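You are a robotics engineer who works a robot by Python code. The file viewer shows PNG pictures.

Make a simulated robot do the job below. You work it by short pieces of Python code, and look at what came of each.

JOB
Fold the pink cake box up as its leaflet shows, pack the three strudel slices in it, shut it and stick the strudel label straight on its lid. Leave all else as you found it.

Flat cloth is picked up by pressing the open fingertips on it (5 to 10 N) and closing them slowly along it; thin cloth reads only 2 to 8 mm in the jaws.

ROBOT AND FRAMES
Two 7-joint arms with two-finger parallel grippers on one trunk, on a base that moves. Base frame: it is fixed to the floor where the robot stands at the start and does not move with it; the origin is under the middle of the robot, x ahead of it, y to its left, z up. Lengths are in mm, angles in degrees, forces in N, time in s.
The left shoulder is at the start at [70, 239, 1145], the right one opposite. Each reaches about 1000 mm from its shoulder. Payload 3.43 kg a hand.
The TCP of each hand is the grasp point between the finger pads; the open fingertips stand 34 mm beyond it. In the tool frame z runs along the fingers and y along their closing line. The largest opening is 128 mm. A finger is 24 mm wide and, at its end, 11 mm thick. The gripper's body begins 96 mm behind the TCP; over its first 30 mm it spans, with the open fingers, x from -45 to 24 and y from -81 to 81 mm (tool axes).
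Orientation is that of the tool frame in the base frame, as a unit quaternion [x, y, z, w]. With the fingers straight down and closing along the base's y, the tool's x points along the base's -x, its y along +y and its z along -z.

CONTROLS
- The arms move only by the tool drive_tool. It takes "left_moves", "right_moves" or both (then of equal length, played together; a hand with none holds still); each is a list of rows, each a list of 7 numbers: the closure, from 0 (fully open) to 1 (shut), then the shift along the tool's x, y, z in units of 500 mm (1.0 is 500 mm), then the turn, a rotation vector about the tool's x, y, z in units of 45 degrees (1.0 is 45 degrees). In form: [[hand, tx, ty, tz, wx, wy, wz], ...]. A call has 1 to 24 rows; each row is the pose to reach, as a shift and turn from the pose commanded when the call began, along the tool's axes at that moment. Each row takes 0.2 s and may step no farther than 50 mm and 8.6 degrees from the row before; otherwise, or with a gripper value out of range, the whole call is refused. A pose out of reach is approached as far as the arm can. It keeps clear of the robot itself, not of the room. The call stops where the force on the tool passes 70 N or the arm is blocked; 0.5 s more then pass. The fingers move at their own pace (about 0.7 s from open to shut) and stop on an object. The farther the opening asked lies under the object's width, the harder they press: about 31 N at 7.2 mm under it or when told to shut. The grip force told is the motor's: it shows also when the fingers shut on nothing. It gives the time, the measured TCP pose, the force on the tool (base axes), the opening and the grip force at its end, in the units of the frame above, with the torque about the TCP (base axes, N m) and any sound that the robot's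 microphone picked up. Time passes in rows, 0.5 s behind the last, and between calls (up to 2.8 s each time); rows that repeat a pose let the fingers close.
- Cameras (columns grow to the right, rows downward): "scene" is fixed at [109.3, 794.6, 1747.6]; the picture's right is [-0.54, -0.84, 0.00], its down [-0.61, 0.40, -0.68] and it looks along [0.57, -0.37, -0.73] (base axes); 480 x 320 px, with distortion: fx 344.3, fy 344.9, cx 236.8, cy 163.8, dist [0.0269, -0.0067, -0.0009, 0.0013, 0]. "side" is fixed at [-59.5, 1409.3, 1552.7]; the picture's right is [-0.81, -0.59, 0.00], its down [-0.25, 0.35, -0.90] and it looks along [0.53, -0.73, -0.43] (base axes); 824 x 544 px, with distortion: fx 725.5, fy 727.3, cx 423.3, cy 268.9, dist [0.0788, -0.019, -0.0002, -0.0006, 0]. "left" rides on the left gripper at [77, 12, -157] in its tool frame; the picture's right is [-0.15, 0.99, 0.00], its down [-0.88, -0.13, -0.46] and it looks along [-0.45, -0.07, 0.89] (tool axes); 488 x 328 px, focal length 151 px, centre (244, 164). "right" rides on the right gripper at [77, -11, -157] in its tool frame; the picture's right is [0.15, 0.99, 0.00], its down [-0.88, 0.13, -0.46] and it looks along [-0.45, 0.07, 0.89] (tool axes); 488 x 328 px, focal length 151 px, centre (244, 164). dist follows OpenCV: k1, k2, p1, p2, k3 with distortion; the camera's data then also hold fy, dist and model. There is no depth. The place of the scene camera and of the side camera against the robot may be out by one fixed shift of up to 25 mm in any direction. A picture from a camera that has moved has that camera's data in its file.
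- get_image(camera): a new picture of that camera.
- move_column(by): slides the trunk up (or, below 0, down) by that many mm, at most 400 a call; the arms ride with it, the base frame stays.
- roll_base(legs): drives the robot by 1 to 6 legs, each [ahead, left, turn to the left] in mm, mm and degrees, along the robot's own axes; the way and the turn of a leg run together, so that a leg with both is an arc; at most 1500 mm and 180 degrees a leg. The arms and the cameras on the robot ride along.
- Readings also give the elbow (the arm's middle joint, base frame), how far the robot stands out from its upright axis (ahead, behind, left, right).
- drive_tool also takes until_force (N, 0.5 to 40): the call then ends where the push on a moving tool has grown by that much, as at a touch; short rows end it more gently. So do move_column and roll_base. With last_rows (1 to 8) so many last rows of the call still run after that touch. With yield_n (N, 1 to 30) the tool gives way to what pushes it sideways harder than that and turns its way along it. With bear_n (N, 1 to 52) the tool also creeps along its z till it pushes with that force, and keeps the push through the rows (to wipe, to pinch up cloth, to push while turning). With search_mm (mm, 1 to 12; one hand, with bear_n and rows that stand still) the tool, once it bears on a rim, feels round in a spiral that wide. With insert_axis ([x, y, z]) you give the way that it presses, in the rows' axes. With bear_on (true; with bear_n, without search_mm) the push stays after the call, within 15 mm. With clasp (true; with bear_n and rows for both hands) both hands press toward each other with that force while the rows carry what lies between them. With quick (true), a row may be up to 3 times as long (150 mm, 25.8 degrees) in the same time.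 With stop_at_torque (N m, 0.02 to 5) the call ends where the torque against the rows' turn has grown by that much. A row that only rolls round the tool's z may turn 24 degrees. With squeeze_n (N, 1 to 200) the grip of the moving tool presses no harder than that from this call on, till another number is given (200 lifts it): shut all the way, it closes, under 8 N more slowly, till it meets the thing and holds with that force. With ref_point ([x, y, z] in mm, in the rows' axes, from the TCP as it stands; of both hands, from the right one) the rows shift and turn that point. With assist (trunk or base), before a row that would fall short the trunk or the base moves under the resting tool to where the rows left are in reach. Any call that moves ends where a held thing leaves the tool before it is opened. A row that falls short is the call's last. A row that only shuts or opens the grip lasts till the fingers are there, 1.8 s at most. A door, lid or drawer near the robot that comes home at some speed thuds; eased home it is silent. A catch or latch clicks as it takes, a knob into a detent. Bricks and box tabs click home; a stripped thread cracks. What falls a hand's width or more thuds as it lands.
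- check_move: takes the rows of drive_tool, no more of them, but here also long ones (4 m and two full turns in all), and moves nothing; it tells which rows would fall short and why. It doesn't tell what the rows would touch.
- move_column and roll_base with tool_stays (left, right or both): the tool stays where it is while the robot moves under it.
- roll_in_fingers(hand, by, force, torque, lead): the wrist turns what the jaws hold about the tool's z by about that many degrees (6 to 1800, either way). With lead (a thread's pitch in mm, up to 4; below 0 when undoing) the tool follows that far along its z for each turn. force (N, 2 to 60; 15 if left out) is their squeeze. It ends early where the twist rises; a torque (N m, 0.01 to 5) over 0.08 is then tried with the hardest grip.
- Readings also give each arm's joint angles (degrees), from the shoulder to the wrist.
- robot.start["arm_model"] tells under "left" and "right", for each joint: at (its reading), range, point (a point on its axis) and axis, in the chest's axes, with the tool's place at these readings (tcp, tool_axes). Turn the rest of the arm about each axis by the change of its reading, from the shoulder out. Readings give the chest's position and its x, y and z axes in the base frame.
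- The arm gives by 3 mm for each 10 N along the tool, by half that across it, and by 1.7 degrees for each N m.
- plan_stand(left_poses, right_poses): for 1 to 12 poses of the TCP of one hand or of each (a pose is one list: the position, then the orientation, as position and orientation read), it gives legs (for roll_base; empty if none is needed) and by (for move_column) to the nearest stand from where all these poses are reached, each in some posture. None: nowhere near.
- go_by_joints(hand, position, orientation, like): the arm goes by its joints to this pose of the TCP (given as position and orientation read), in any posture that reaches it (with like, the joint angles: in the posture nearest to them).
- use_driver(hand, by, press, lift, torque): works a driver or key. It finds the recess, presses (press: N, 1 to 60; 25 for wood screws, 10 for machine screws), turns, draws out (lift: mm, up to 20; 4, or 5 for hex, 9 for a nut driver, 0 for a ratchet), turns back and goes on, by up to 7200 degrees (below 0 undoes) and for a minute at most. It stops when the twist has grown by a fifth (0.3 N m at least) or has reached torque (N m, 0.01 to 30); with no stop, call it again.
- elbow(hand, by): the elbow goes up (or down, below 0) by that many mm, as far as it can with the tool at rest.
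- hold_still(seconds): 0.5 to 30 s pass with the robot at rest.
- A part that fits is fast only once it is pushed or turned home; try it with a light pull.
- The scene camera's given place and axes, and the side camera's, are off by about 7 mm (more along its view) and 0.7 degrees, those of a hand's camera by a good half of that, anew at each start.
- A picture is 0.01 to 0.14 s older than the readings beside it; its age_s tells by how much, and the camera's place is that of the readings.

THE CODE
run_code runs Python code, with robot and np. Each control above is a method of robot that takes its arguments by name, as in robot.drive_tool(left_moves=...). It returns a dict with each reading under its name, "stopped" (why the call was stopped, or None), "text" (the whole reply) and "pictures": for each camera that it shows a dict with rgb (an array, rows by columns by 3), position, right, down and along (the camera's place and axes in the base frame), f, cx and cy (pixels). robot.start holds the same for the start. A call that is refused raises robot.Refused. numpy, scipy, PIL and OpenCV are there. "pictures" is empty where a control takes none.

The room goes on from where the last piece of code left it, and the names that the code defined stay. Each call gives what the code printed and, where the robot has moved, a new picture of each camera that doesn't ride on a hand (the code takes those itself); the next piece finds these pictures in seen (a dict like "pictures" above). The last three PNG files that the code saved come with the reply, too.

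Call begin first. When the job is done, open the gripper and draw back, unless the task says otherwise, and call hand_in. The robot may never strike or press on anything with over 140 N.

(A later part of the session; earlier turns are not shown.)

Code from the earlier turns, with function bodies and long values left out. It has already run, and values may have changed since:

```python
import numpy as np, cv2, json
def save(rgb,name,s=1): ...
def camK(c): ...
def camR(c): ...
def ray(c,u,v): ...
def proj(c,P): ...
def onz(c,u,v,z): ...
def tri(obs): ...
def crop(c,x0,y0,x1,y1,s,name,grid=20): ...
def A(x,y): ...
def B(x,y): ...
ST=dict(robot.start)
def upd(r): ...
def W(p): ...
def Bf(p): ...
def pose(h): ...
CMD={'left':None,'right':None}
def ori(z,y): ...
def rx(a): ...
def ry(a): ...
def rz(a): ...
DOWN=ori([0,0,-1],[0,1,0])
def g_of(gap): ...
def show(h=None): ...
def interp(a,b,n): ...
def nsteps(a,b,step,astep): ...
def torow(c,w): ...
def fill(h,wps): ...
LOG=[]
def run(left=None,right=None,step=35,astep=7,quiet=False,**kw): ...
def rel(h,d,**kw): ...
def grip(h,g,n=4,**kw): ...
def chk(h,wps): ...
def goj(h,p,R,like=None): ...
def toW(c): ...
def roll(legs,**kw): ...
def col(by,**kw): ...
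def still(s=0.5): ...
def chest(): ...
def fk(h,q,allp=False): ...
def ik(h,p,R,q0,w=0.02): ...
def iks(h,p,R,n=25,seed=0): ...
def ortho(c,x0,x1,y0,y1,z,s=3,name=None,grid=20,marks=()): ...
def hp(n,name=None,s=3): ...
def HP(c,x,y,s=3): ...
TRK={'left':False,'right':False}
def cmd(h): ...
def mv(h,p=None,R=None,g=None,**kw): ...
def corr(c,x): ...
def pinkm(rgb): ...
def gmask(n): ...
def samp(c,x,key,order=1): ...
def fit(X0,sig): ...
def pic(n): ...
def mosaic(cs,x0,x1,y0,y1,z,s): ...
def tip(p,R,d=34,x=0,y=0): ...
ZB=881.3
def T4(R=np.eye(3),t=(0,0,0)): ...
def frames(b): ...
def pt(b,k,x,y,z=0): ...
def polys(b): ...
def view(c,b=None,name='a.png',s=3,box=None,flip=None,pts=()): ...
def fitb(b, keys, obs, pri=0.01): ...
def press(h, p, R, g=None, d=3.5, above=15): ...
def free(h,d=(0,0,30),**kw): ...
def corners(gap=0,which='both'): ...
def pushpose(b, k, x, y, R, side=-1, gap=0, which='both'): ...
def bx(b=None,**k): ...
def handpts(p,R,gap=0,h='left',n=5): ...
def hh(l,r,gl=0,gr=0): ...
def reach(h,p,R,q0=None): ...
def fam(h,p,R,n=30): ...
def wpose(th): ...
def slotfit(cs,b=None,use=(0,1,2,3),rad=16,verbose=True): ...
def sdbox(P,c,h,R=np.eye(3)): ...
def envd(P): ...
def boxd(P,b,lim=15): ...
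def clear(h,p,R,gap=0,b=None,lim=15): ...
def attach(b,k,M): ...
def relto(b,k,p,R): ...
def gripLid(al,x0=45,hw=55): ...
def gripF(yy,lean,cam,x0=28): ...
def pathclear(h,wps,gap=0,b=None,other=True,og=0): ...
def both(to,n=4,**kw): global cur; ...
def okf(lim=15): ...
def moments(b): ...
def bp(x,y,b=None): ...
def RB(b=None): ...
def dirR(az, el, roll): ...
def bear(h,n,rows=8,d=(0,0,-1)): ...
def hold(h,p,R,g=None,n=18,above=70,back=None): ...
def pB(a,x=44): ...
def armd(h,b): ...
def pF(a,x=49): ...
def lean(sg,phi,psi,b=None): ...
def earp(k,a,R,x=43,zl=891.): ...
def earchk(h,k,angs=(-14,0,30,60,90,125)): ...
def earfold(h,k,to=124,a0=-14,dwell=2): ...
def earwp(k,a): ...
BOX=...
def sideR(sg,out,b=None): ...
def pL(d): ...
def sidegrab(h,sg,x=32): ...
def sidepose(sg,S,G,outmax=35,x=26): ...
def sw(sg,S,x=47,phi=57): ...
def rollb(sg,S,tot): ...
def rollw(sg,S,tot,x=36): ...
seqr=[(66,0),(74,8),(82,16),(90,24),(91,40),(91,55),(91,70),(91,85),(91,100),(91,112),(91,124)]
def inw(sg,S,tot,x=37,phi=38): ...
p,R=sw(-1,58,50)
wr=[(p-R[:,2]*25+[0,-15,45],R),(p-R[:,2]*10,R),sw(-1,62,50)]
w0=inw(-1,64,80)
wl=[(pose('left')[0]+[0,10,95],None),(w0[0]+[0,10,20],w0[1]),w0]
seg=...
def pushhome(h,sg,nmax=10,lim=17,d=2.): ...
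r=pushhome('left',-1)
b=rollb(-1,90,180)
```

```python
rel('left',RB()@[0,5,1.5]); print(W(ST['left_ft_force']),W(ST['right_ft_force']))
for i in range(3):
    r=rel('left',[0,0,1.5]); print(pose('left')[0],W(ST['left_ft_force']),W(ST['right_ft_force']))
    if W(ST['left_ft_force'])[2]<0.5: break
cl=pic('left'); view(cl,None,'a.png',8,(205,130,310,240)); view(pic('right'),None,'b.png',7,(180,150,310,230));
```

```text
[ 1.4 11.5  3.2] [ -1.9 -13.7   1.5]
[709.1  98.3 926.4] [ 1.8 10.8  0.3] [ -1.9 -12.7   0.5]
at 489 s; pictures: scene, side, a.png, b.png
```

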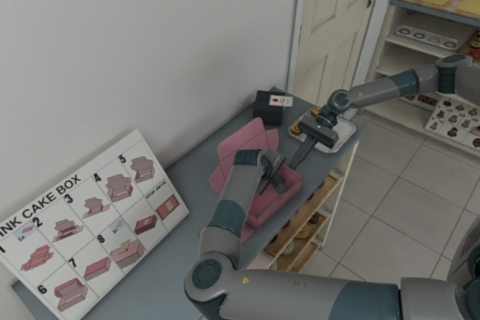

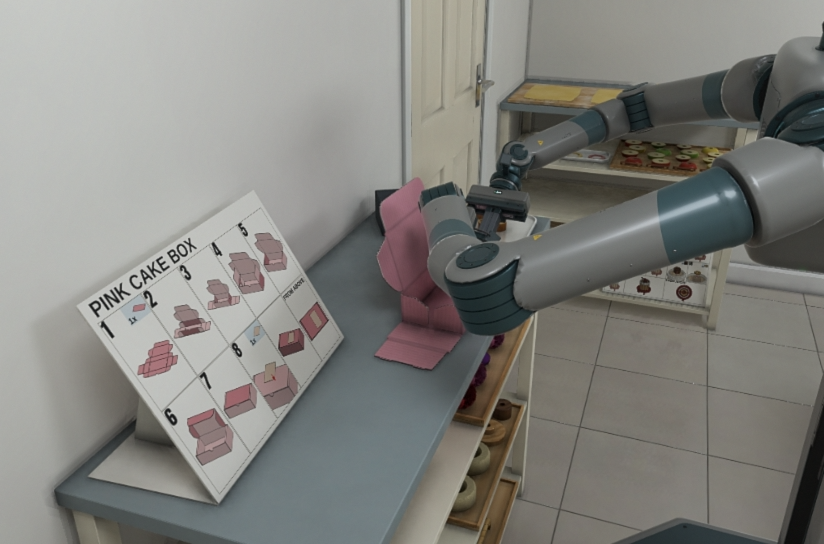

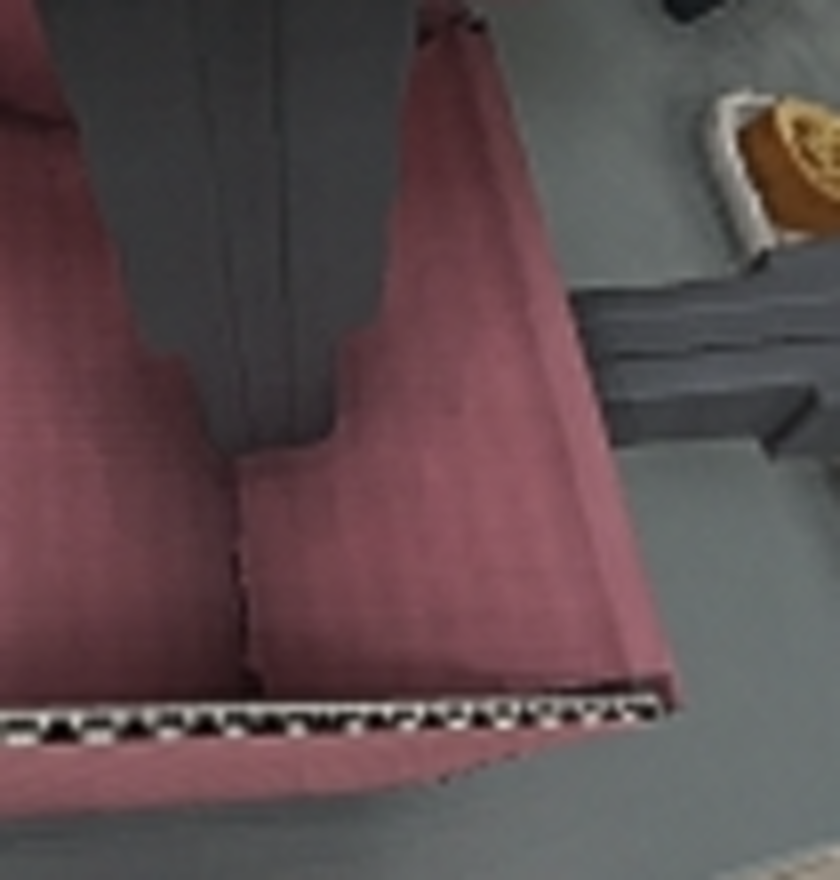

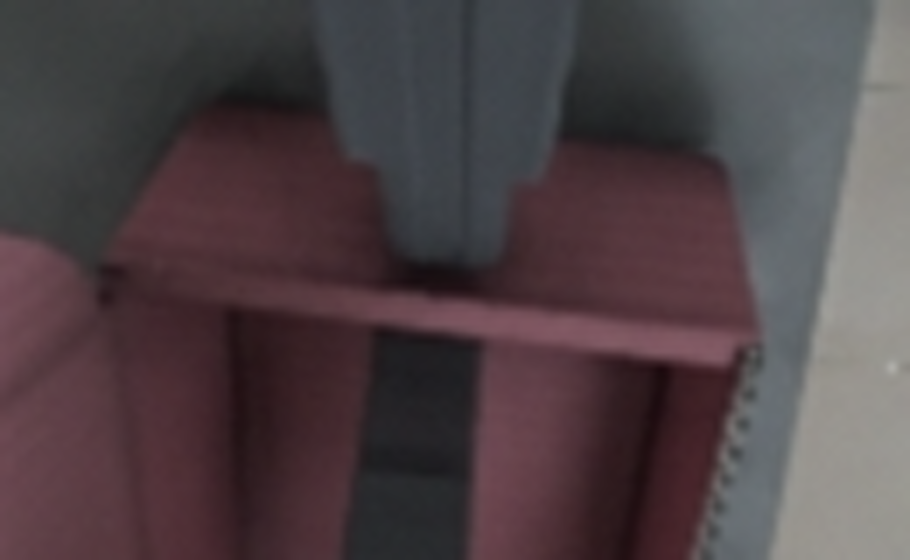

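```python
L_=cl['back']
def tobox(P,b=None): return (np.linalg.inv(frames(BOX if b is None else b)['base'])@np.r_[P,1])[:3]
print('edge',tobox(onz(*L_(243,470),883.5)),tobox(onz(*L_(262,690),883.5)),'rim',tobox(onz(*L_(625,680),940.5)),tobox(onz(*L_(672,680),940.5)),'corner',tobox(onz(*L_(442,778),881)))
for i in range(7):
    r=rel('left',RB()@[0,-1.2 if i>1 else 0,1.3],quiet=True); F=W(ST['left_ft_force']); print(pose('left')[0],F,W(ST['right_ft_force']),'click' in r['text'])
    if 'click' in r['text'] or F[1]>19: break
cl=pic('left'); view(cl,None,'a.png',8,(205,130,310,240));
```

```text
edge [ -5.6 -90.1   2.2] [-42.8 -89.    2.2] rim [ -55.  -105.6   59.2] [ -54.8 -115.4   59.2] corner [ -56.3 -126.5   -0.3]
[708.1  97.9 925.9] [ 1.5 11.6 -1.1] [ -2.2 -12.7   1.9] False
[708.   97.8 925.8] [ 2.2 11.5 -2. ] [ -2.4 -11.3   1.7] False
[708.2  98.3 927.3] [ 2.7 10.6 -3. ] [ -4.1 -11.5   3.6] False
[708.5  94.9 929.3] [ 2.7 11.4 -3.2] [ -1.8 -10.6   3.8] False
[707.7  94.4 930.8] [ 1.7 11.6 -2.4] [ -2.2 -11.2   4.2] False
[706.9  94.5 930.6] [ 2.   9.7 -4.2] [ -2.3 -11.1   4.7] False
[706.6  92.8 933.9] [ 2.5  9.2 -5.3] [ -1.6 -10.5   4.9] False
at 493 s; pictures: scene, side, a.png
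```

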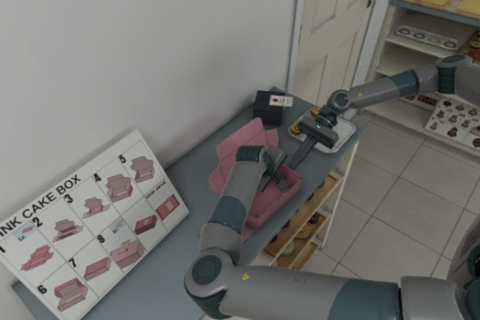

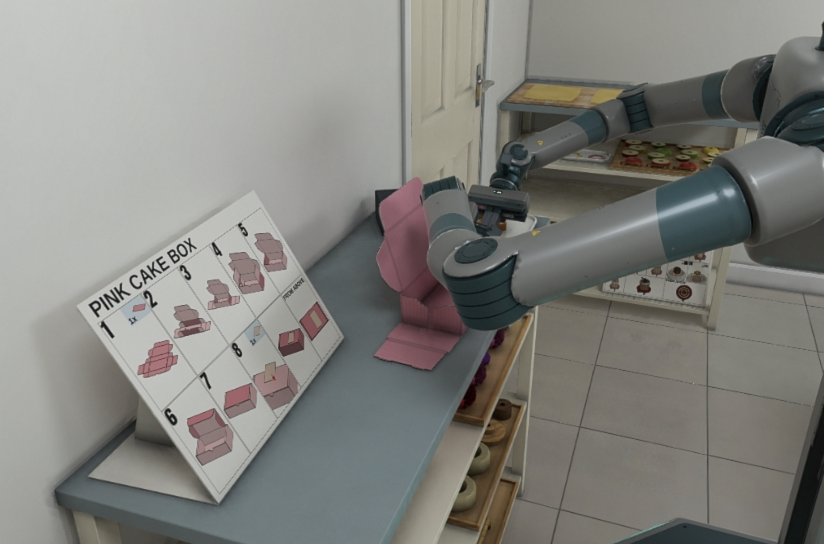

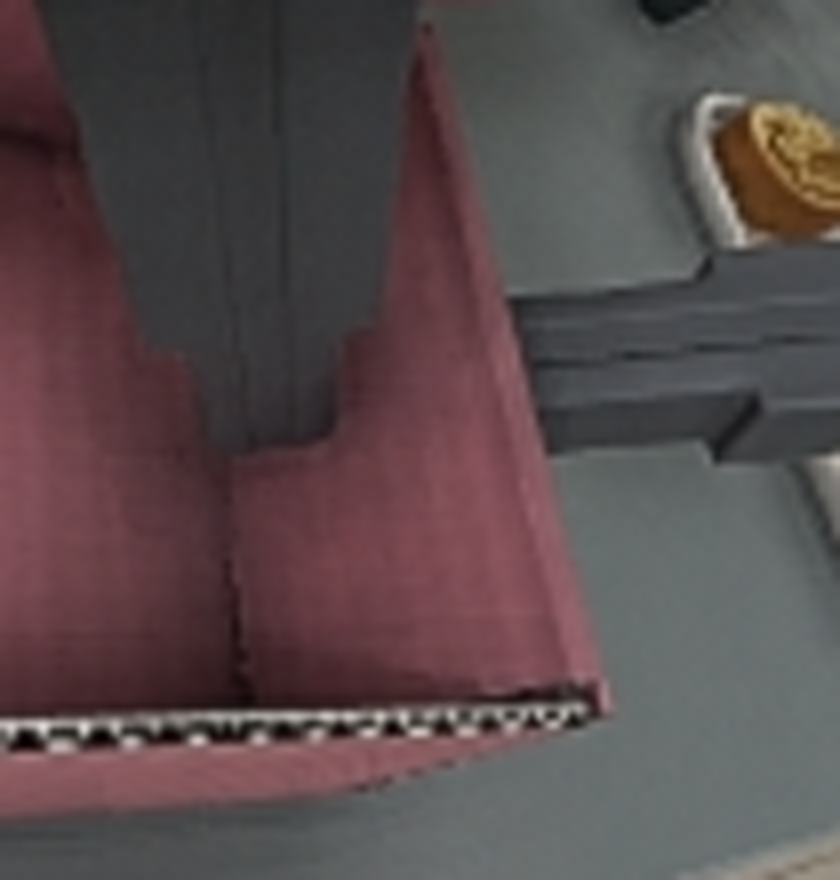

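```python
for i in range(8):
    F=W(ST['left_ft_force']); up=0.6 if F[2]>-4.5 else 0.
    r=rel('left',RB()@[0,-1.5,up],quiet=True); F=W(ST['left_ft_force']); print(pose('left')[0],F,W(ST['right_ft_force']),[l for l in r['text'].split('\n') if 'ound' in l or 'click' in l])
    if 'click' in r['text'] or F[1]>19: break
cl=pic('left'); view(cl,None,'a.png',8,(205,130,310,240));
```

```text
[707.5  92.3 934.9] [ 0.7 11.3 -3.1] [ -2.1 -10.8   4.2] []
[706.7  90.9 934.2] [ 1.9 11.9 -2.8] [ -1.4 -10.6   3. ] []
[706.9  89.2 935. ] [ 1.5 11.3 -2.4] [ -1.6 -10.5   3.8] []
[707.4  87.9 935.9] [ 1.1 11.5 -2.9] [ -0.2 -11.3   4.1] []
[707.4  85.4 935.8] [ 0.4 12.1 -2.4] [ -0.7 -11.5   3.1] []
[707.3  85.1 935.8] [ 0.1 12.6 -2. ] [ -1.4 -12.7   3.2] []
[707.2  84.4 937.5] [ 0.9 14.5 -3.9] [ -1.8 -14.    4.2] []
[706.8  84.1 937.6] [ 3.3 15.6 -4.2] [ -2.2 -15.6   6.1] []
at 498 s; pictures: scene, side, a.png
```

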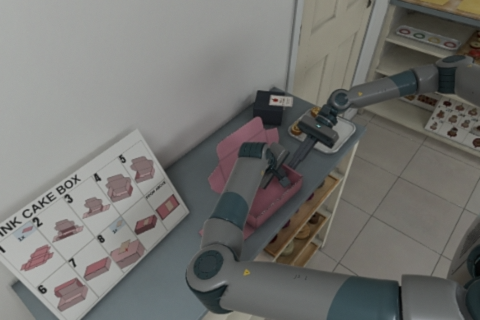

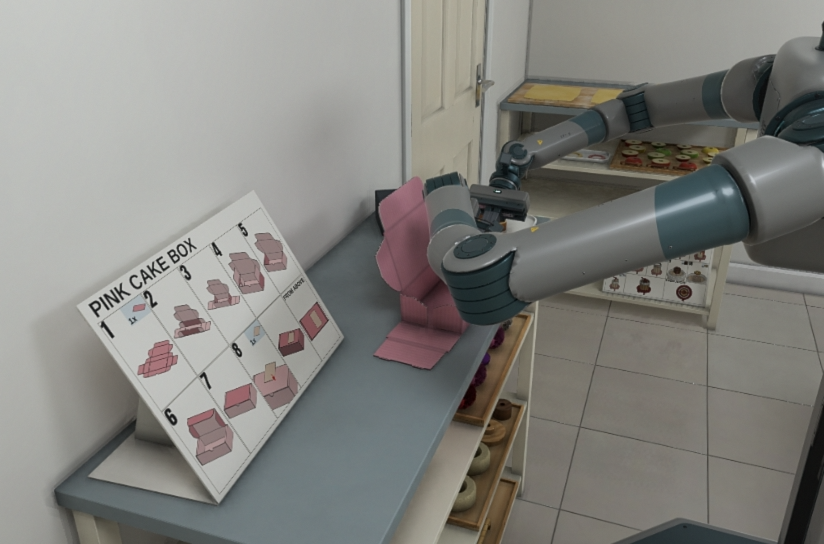

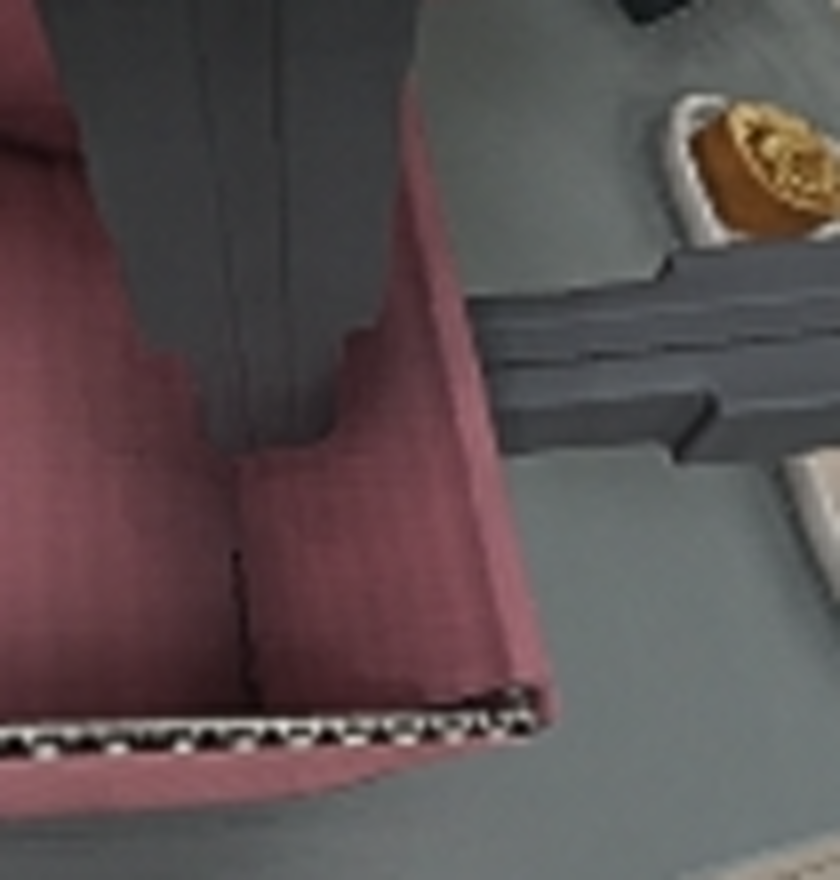

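```python
def extra(t): return [l for l in t.split('\n') if not l.startswith(('time','left','right','chest','trunk','robot x','stands'))]
print([extra(t) for t in LOG[-25:] if extra(t)])
for i in range(5):
    r=rel('left',RB()@[0,0.8,-2],quiet=True); F=W(ST['left_ft_force']); print(pose('left')[0],F,W(ST['right_ft_force']),extra(r['text']))
    if F[2]>5: break
view(pic('left'),None,'a.png',6,(205,130,310,240))
for i in range(4):
    r=rel('left',RB()@[0,4,0],quiet=True); F=W(ST['left_ft_force']); print(pose('left')[0],F,W(ST['right_ft_force']),extra(r['text']))
cl=pic('left'); view(cl,None,'b.png',6,(205,130,330,240));
```

```text
[]
[706.7  84.  937. ] [ 0.7 15.1 -2.7] [ -2.  -14.    3.8] []
[706.8  82.5 936.2] [ 1.6 14.7 -3.3] [ -2.  -14.7   2.7] []
[707.1  83.3 934.4] [ 1.  14.7  0.2] [ -1.1 -14.8   0.8] []
[706.4  84.3 934.5] [ 0.5 12.6  1.8] [ -0.5 -14.4   0.4] []
[706.5  84.4 934.2] [-0.5 12.8  5. ] [ -0.6 -14.3  -0.7] ['heard: click, click']
[707.4  86.  932.3] [1.1 7.5 6.5] [ -0.9 -10.7   0.2] []
[707.4  90.1 933.2] [0.8 5.1 3.7] [-0.5 -6.8  0. ] []
[706.7  92.  930.5] [0.9 1.4 1.5] [-0.4 -2.4  0.9] []
[706.7  94.9 930.6] [ 0.  -0.3  0.9] [-0.1  0.  -0.2] ['heard: click, click']
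at 503 s; pictures: scene, side, a.png, b.png
```

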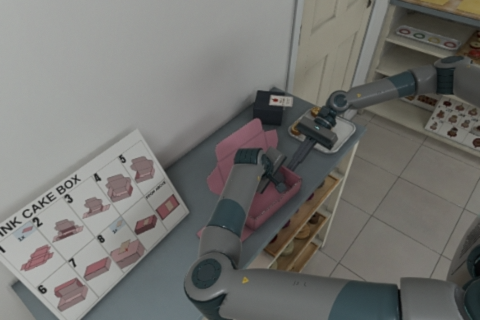

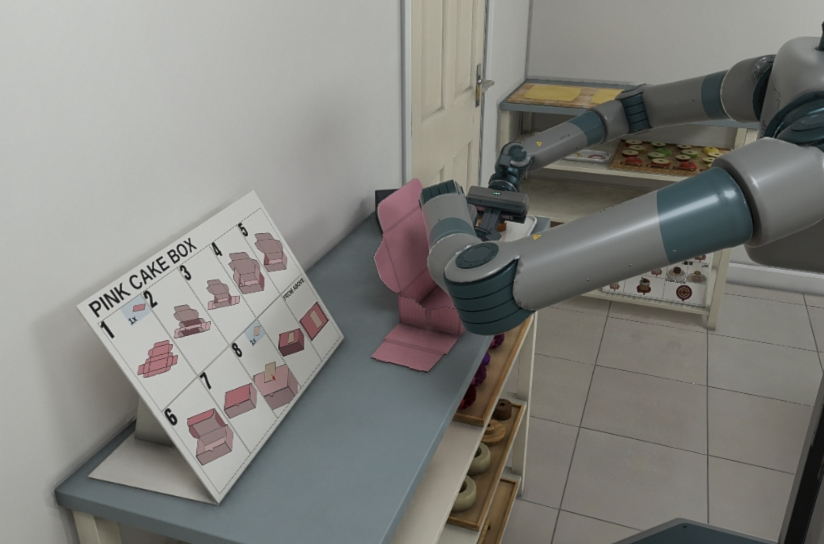

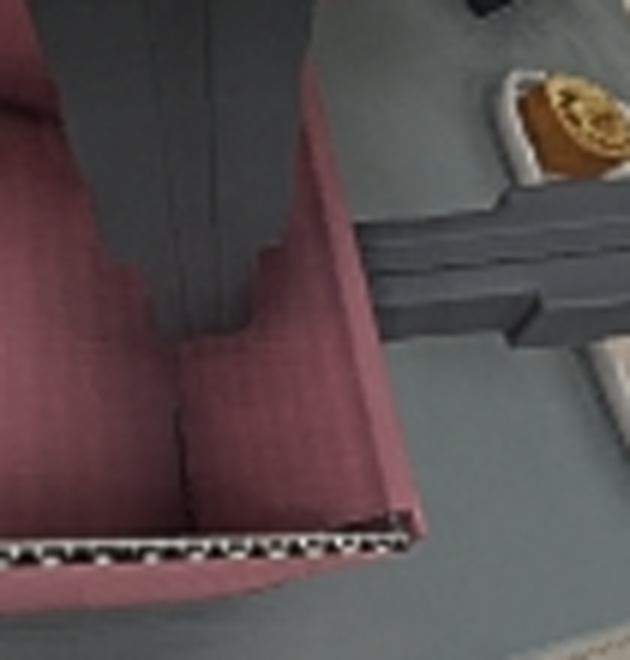

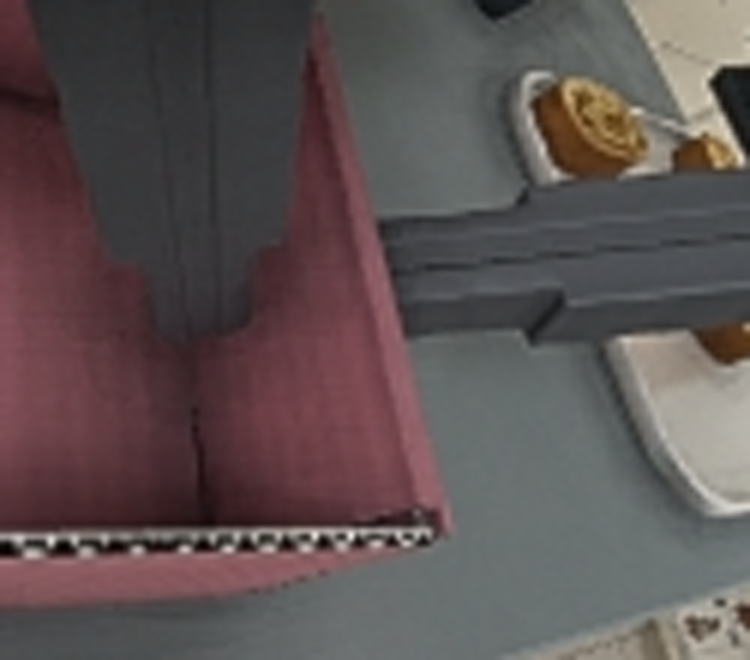

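```python
TRK['left']=False
r=rel('left',RB()@[0,35,25]); r=rel('right',RB()@[0,-25,25]); still(2)
BOX.update(SR=90.,RR=90.,IR=90.,B=86.)
cl=pic('left'); cr=pic('right'); view(cl,BOX,'a.png',5,(170,120,370,260)); view(cr,BOX,'b.png',4,(130,130,350,310)); cs=pic('side'); view(cs,BOX,'c.png',4,(340,160,550,390));
```

```text
>> heard: click, click
at 507 s; pictures: scene, side, a.png, b.png, c.png
```

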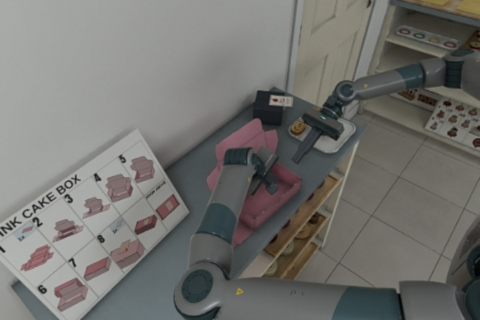

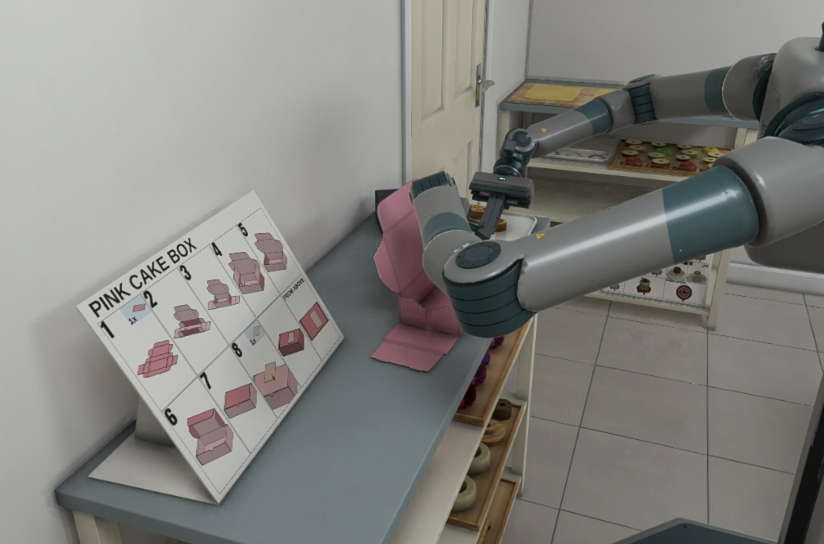

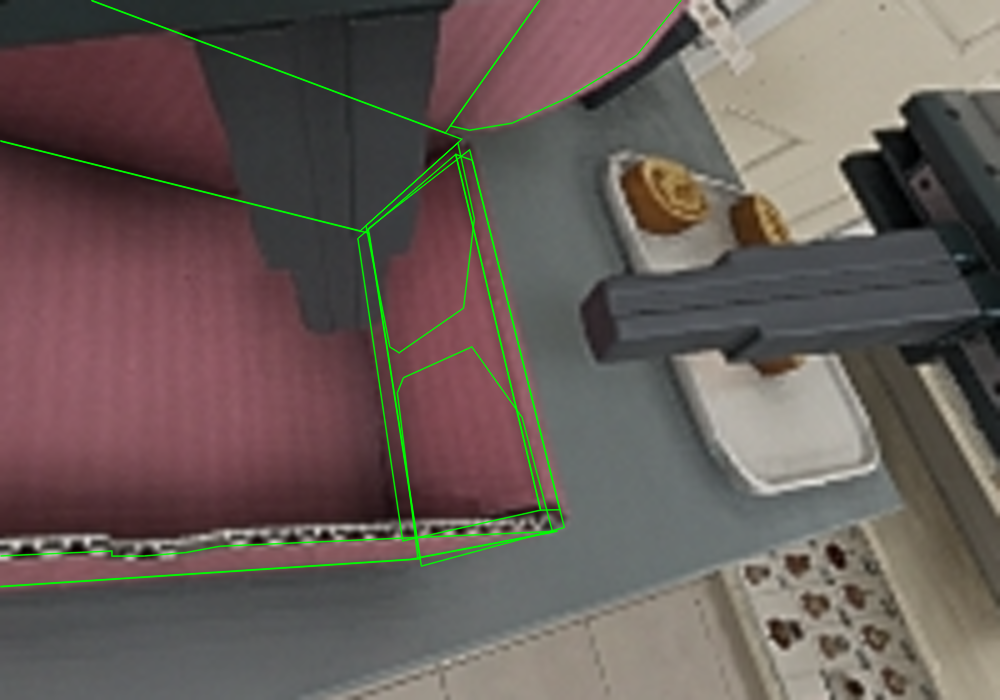

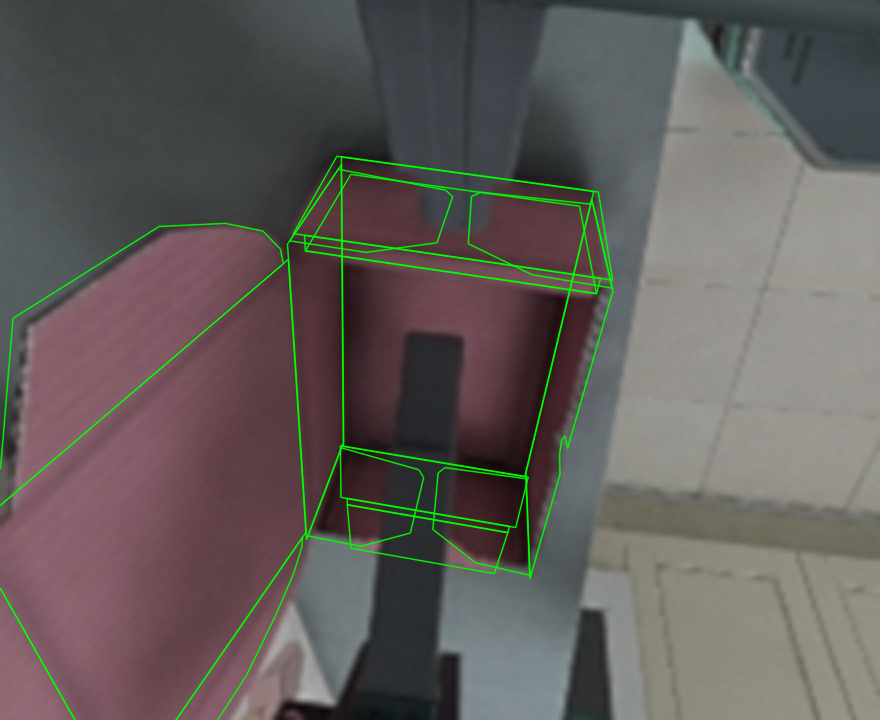

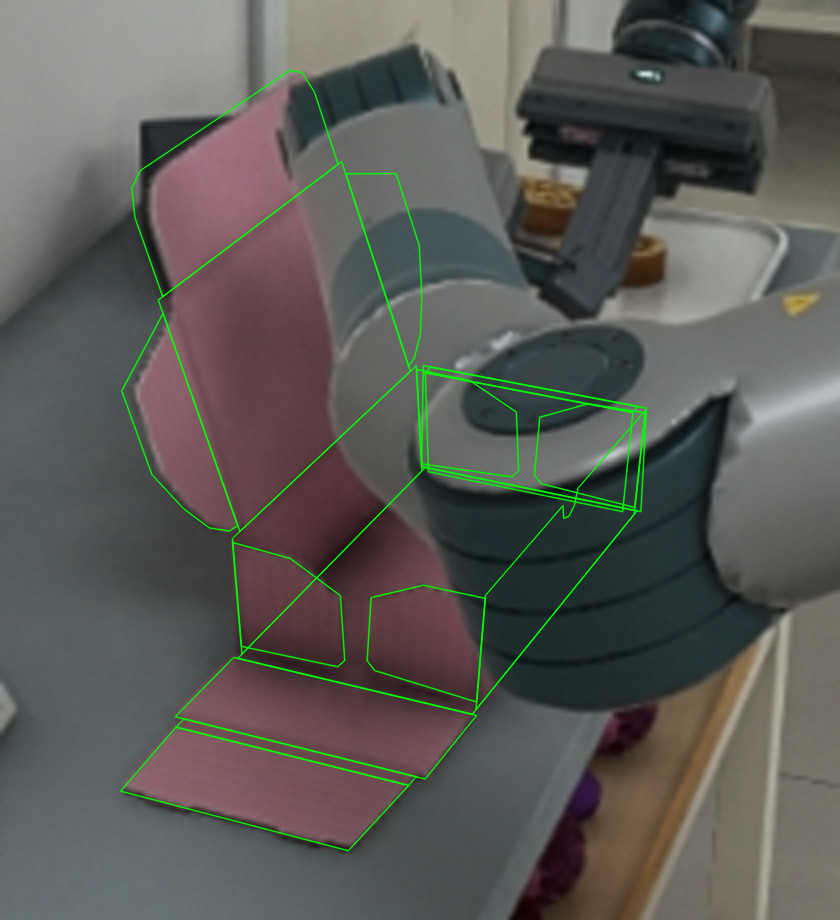

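```python
BOX.update(B=87.5,y=165.5,x=711.)
mv('left',pose('left')[0]+[0,60,70])
def rimpress(h,sg,n=9,t=5,xo=0):
    R=sideR(sg,3); c=pt(BOX,'base',xo,sg*104); p=tip([c[0],c[1],ZB+59.4],R); TRK[h]=False
    w=[(p+[0,sg*35,45],sideR(sg,15)),(p+[0,0,25],R),(p+[0,0,8],R)]; pathclear(h,w,0,BOX); run(**{h:w})
    r=mv(h,p+[0,0,-6],R,step=1.5,until_force=2,quiet=True); print('touch',pose(h)[0][2]-34-ZB,extra(r['text']))
    TRK[h]=True; CMD[h]=None
    r=rel(h,[0,0,-n*0.33]); r=still(t); print(pose(h)[0][2]-34-ZB,W(ST[h+'_ft_force']),extra(r['text']))
    rel(h,[0,0,n*0.33+6],step=2); TRK[h]=False
    r=mv(h,p+[0,0,-6],R,step=1.5,until_force=1.5,quiet=True); print('touch again',pose(h)[0][2]-34-ZB,extra(r['text']))
    rel(h,[0,0,40])
rimpress('right',-1)
r=still(3); print(extra(r['text']))
cl=pic('left'); view(cl,BOX,'a.png',4,(170,120,400,280));
```

```text
env {} box {'SR': 7.9, 'RR': 7.9, 'IR': 8.4, 'FR': 17.7, 'BR': 17.8} hands 29
touch 62.30000000000007 ["stopped in row 7 (right hand): the force on the tool changed by as much as was asked; the commanded pose now lies on the row's line, as far along as the tool got"]
62.0 [-2.1  0.1  6.1] []
touch again 62.30000000000007 ["stopped in row 7 (right hand): the force on the tool changed by as much as was asked; the commanded pose now lies on the row's line, as far along as the tool got"]
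[]
at 526 s; pictures: scene, side, a.png
```

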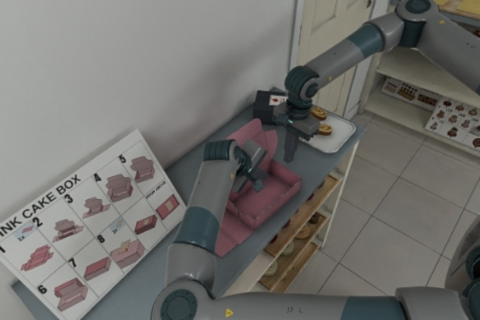

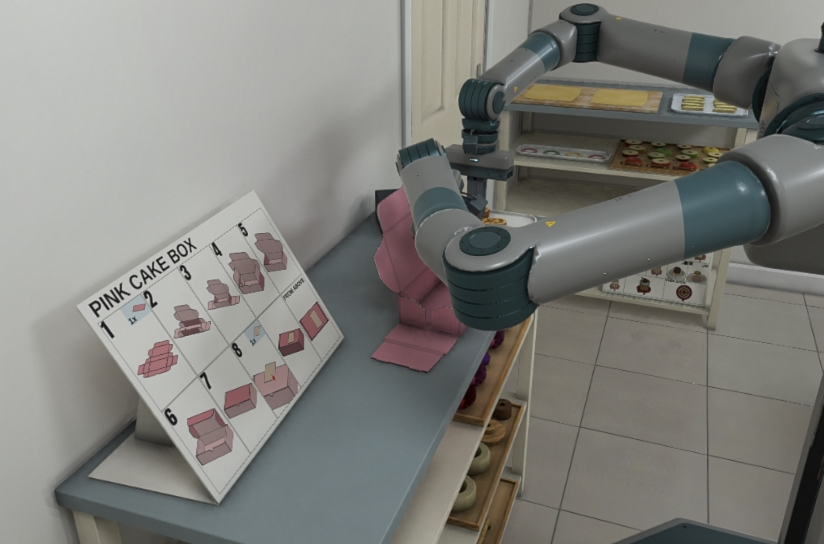

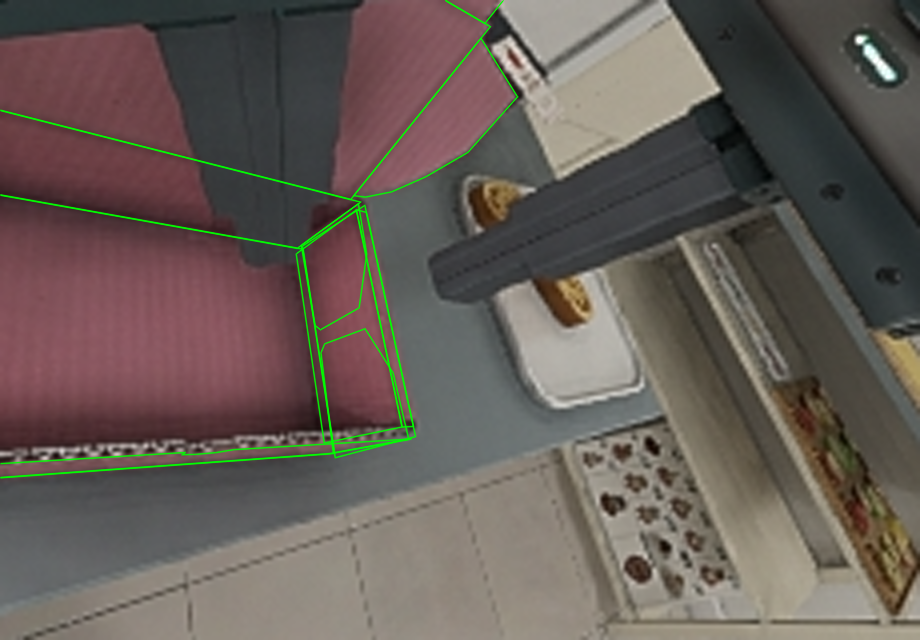

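```python
BOX.update(F=89.,x=712.)
c0=pt(BOX,'IL',30,0)
wl=[([700,300,1040],lean(1,25,3)),(c0+[0,0,125],RB()@rz(45)@DOWN),(c0+[0,-15,110],sideR(1,20),g_of(124))]; pathclear('left',wl,124,BOX); run(left=wl)
RHr=lean(-1,33,3)
wr=[([700,40,1030],RB()@rz(-45)@rx(10)@DOWN),([700,60,1010],RHr)]; pathclear('right',wr,0,BOX,og=124); run(right=wr)
hold('right',bp(-5,-25),RHr,1.0,n=16,above=70,back=[0,-.45,1])
cl=pic('left'); view(cl,BOX,'a.png',5,(130,130,370,310)); print(ST['left_joint angles'])
```

```text
env {} box {'WL': 15.4} hands 44
env {} box {} hands 156
touch dz -0.4 True
right p [702.  124.5 915.4] z [0.1, 0.54, -0.83] y [0.07, 0.83, 0.55] F [-2.8 -1.6 15.8] gap 0.2 gf 23.8
[77.9, 45.5, -81.2, 95.5, -83.8, 76.7, -47.3]
at 540 s; pictures: scene, side, a.png
```

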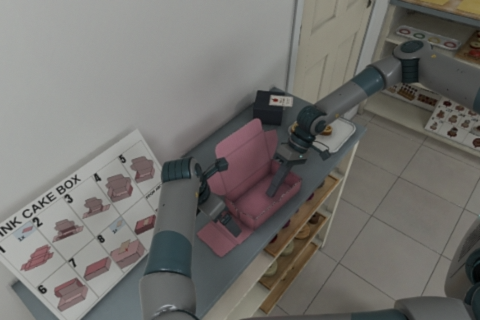

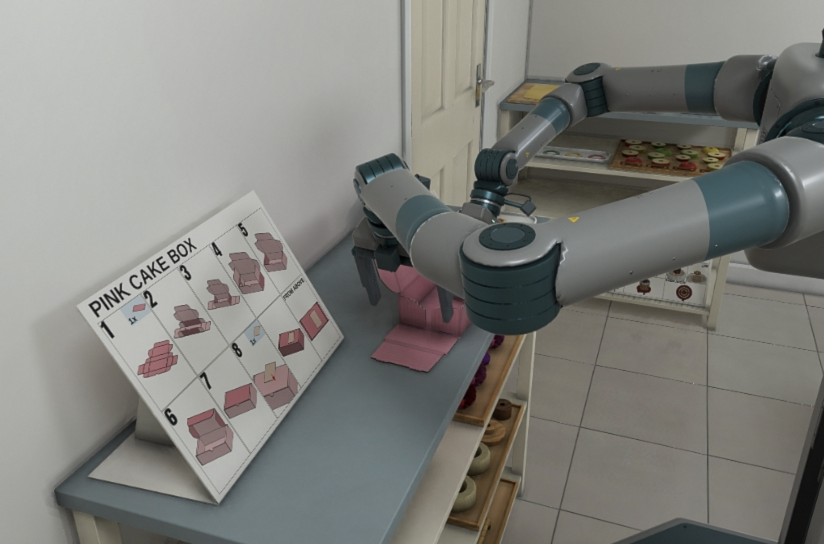

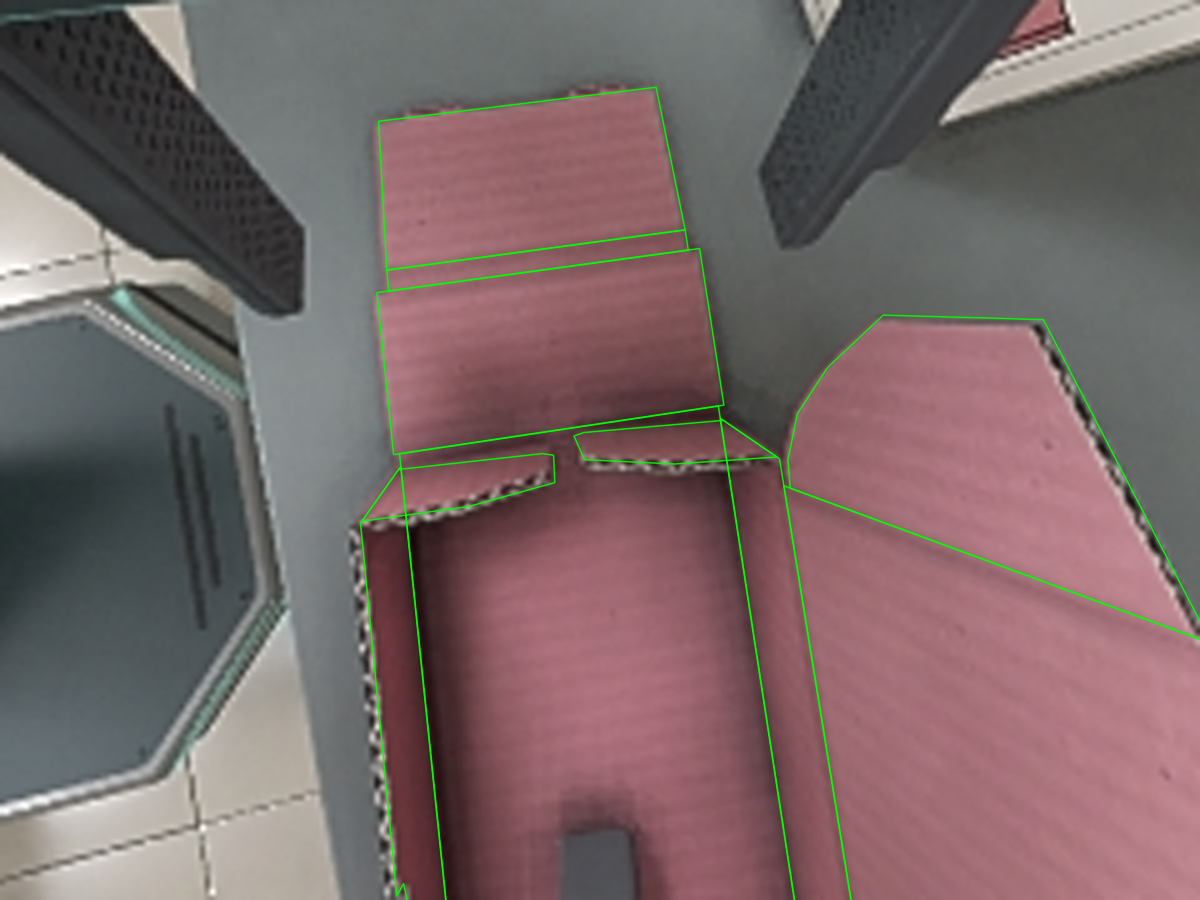

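```python
BOX.update(x=711.3,y=165.,F=88.)
sidegrab('left',1)
if ST['left_grasp_force']>3 and ST['left_finger_gap']>100:
    p,R=cmd('left'); Gs=R.T@(pt(BOX,'IL',26,0)-p); print(Gs)
    w,b=sidepose(1,59,Gs); print(clear('left',*w,112,b))
    r=run(left=[sidepose(1,S,Gs)[0] for S in (3,6,10,15,20,26,32,38,44,50,55,58)],step=4.5,astep=3); show('left')
    if not r['stopped']:
        still(3); w=sidepose(1,58,Gs)[0]
        c=pt(bx(SL=42,RL=3,IL=2),'IL',26,0); mv('left',c-w[1]@Gs,w[1],step=5)
        grip('left',g_of(126),n=3,squeeze_n=200); TRK['left']=False
        mv('left',pose('left')[0]-w[1][:,2]*50,w[1])
        view(pic('left'),bx(SL=40),'b.png',3,(120,110,380,300)); view(pic('right'),bx(SL=40),'c.png',4,(80,90,330,280))
```

```text
left p [730.5 371.8 914.9] z [0.0, 0.0, -1.0] y [-1.0, 0.09, -0.0] F [-1.6  0.7  2.2] gap 124.4 gf 0.0
left p [730.9 371.5 914.9] z [0.0, 0.0, -1.0] y [-1.0, 0.09, -0.0] F [1.1 1.9 2.2] gap 109.2 gf 7.7
[ 6.4  0.7 32.9]
({}, {'WL': 8.3, 'IL': -1.0})
left p [727.5 340.2 985. ] z [-0.06, -0.57, -0.82] y [-1.0, 0.09, 0.0] F [ 0.1  0.9 -1.8] gap 108.7 gf 6.7
at 560 s; pictures: scene, side, b.png, c.png
```

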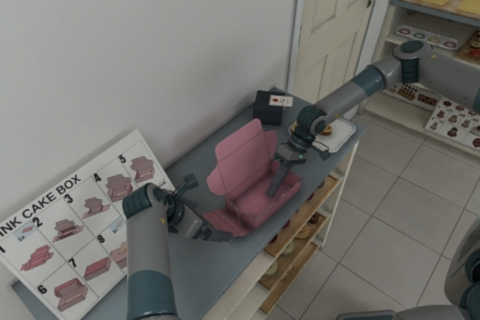

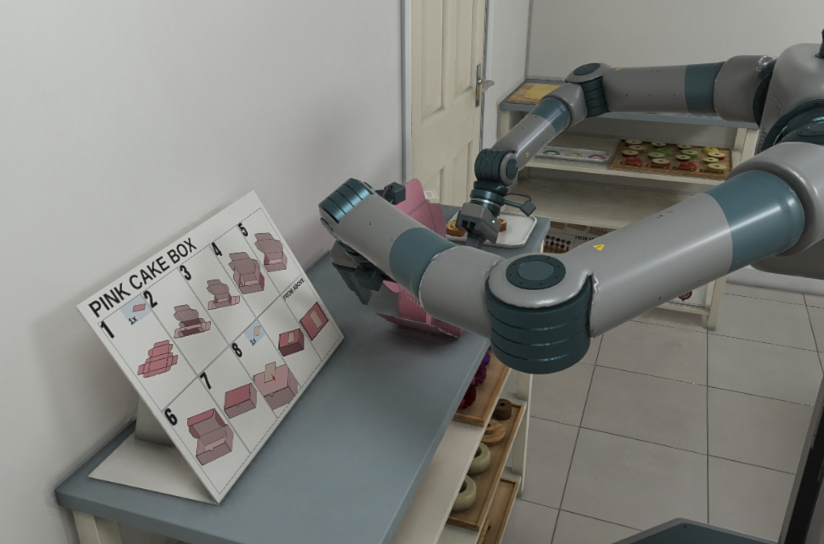

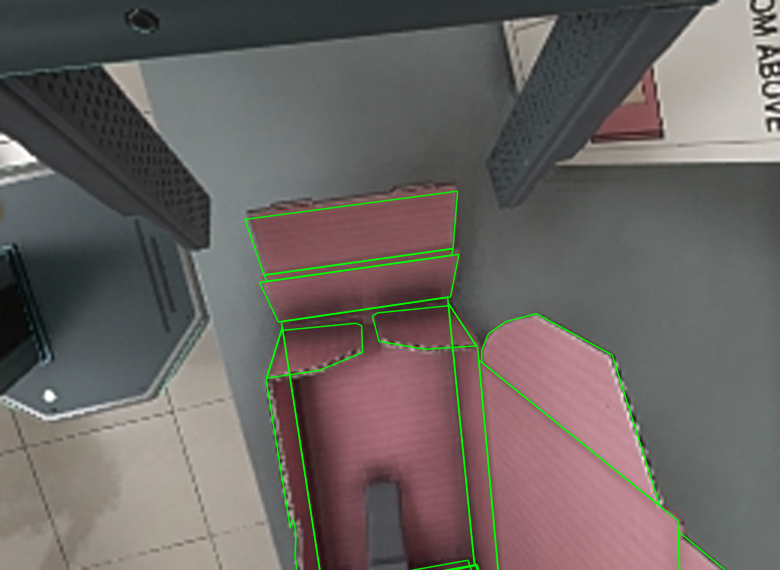

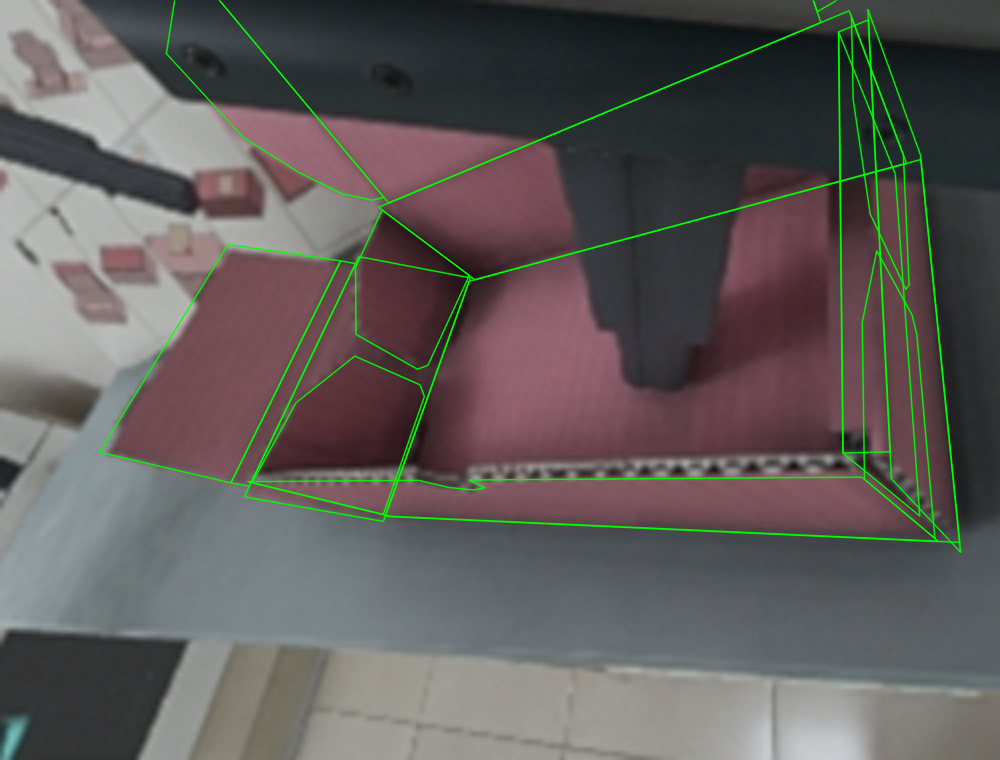

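```python
BOX.update(SL=39.)
p,R=sw(1,34,phi=59)
wl=[(pose('left')[0]+[0,50,0],None,1.0),(p-R[:,2]*110+[0,15,-5],R),(p-R[:,2]*30+[0,4,-1],R),(p,R)]
pathclear('left',wl,0,BOX); r=chk('left',wl+[sw(1,90),rollw(1,54,0),rollw(1,91,124)])
if 'every' in r['text']:
    run(left=wl[:2]); run(left=wl[2:],step=12); print(W(ST['left_elbow']))
    run(left=[sw(1,S) for S in (45,55,65,75,83,87,91)],step=5); still(3); show()
    view(pic('right'),bx(SL=90),'a.png',3,(80,70,330,280))
    if okf(20):
        run(left=[sw(1,75),sw(1,56),rollw(1,54,0)],step=10)
        run(left=[rollw(1,*a) for a in seqr[:8]],step=6,astep=4); show('left')
        b=rollb(1,91,85); view(pic('left'),b,'b.png',3,(120,110,380,328)); view(pic('right'),b,'c.png',4,(100,90,300,270))
```

```text
env {'table': 6} box {'IL': 6.8, 'RL': 5.6, 'SL': 4.1} hands 163
every row is in reach
[ 442.2  678.5 1105.6]
left p [727.  310.5 936.9] z [-0.08, -0.84, -0.54] y [-1.0, 0.1, -0.0] F [ 0.6  1.5 -0.7] gap 0.1 gf 19.5
right p [702.4 124.3 915. ] z [0.1, 0.54, -0.83] y [0.07, 0.83, 0.55] F [-1.3 -0.5 15.2] gap 0.2 gf 23.9
left p [718.  240.3 982.3] z [-0.05, -0.55, -0.83] y [-1.0, 0.1, -0.0] F [0.5 1.4 2. ] gap 0.1 gf 20.1
at 580 s; pictures: scene, side, a.png, b.png, c.png
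```

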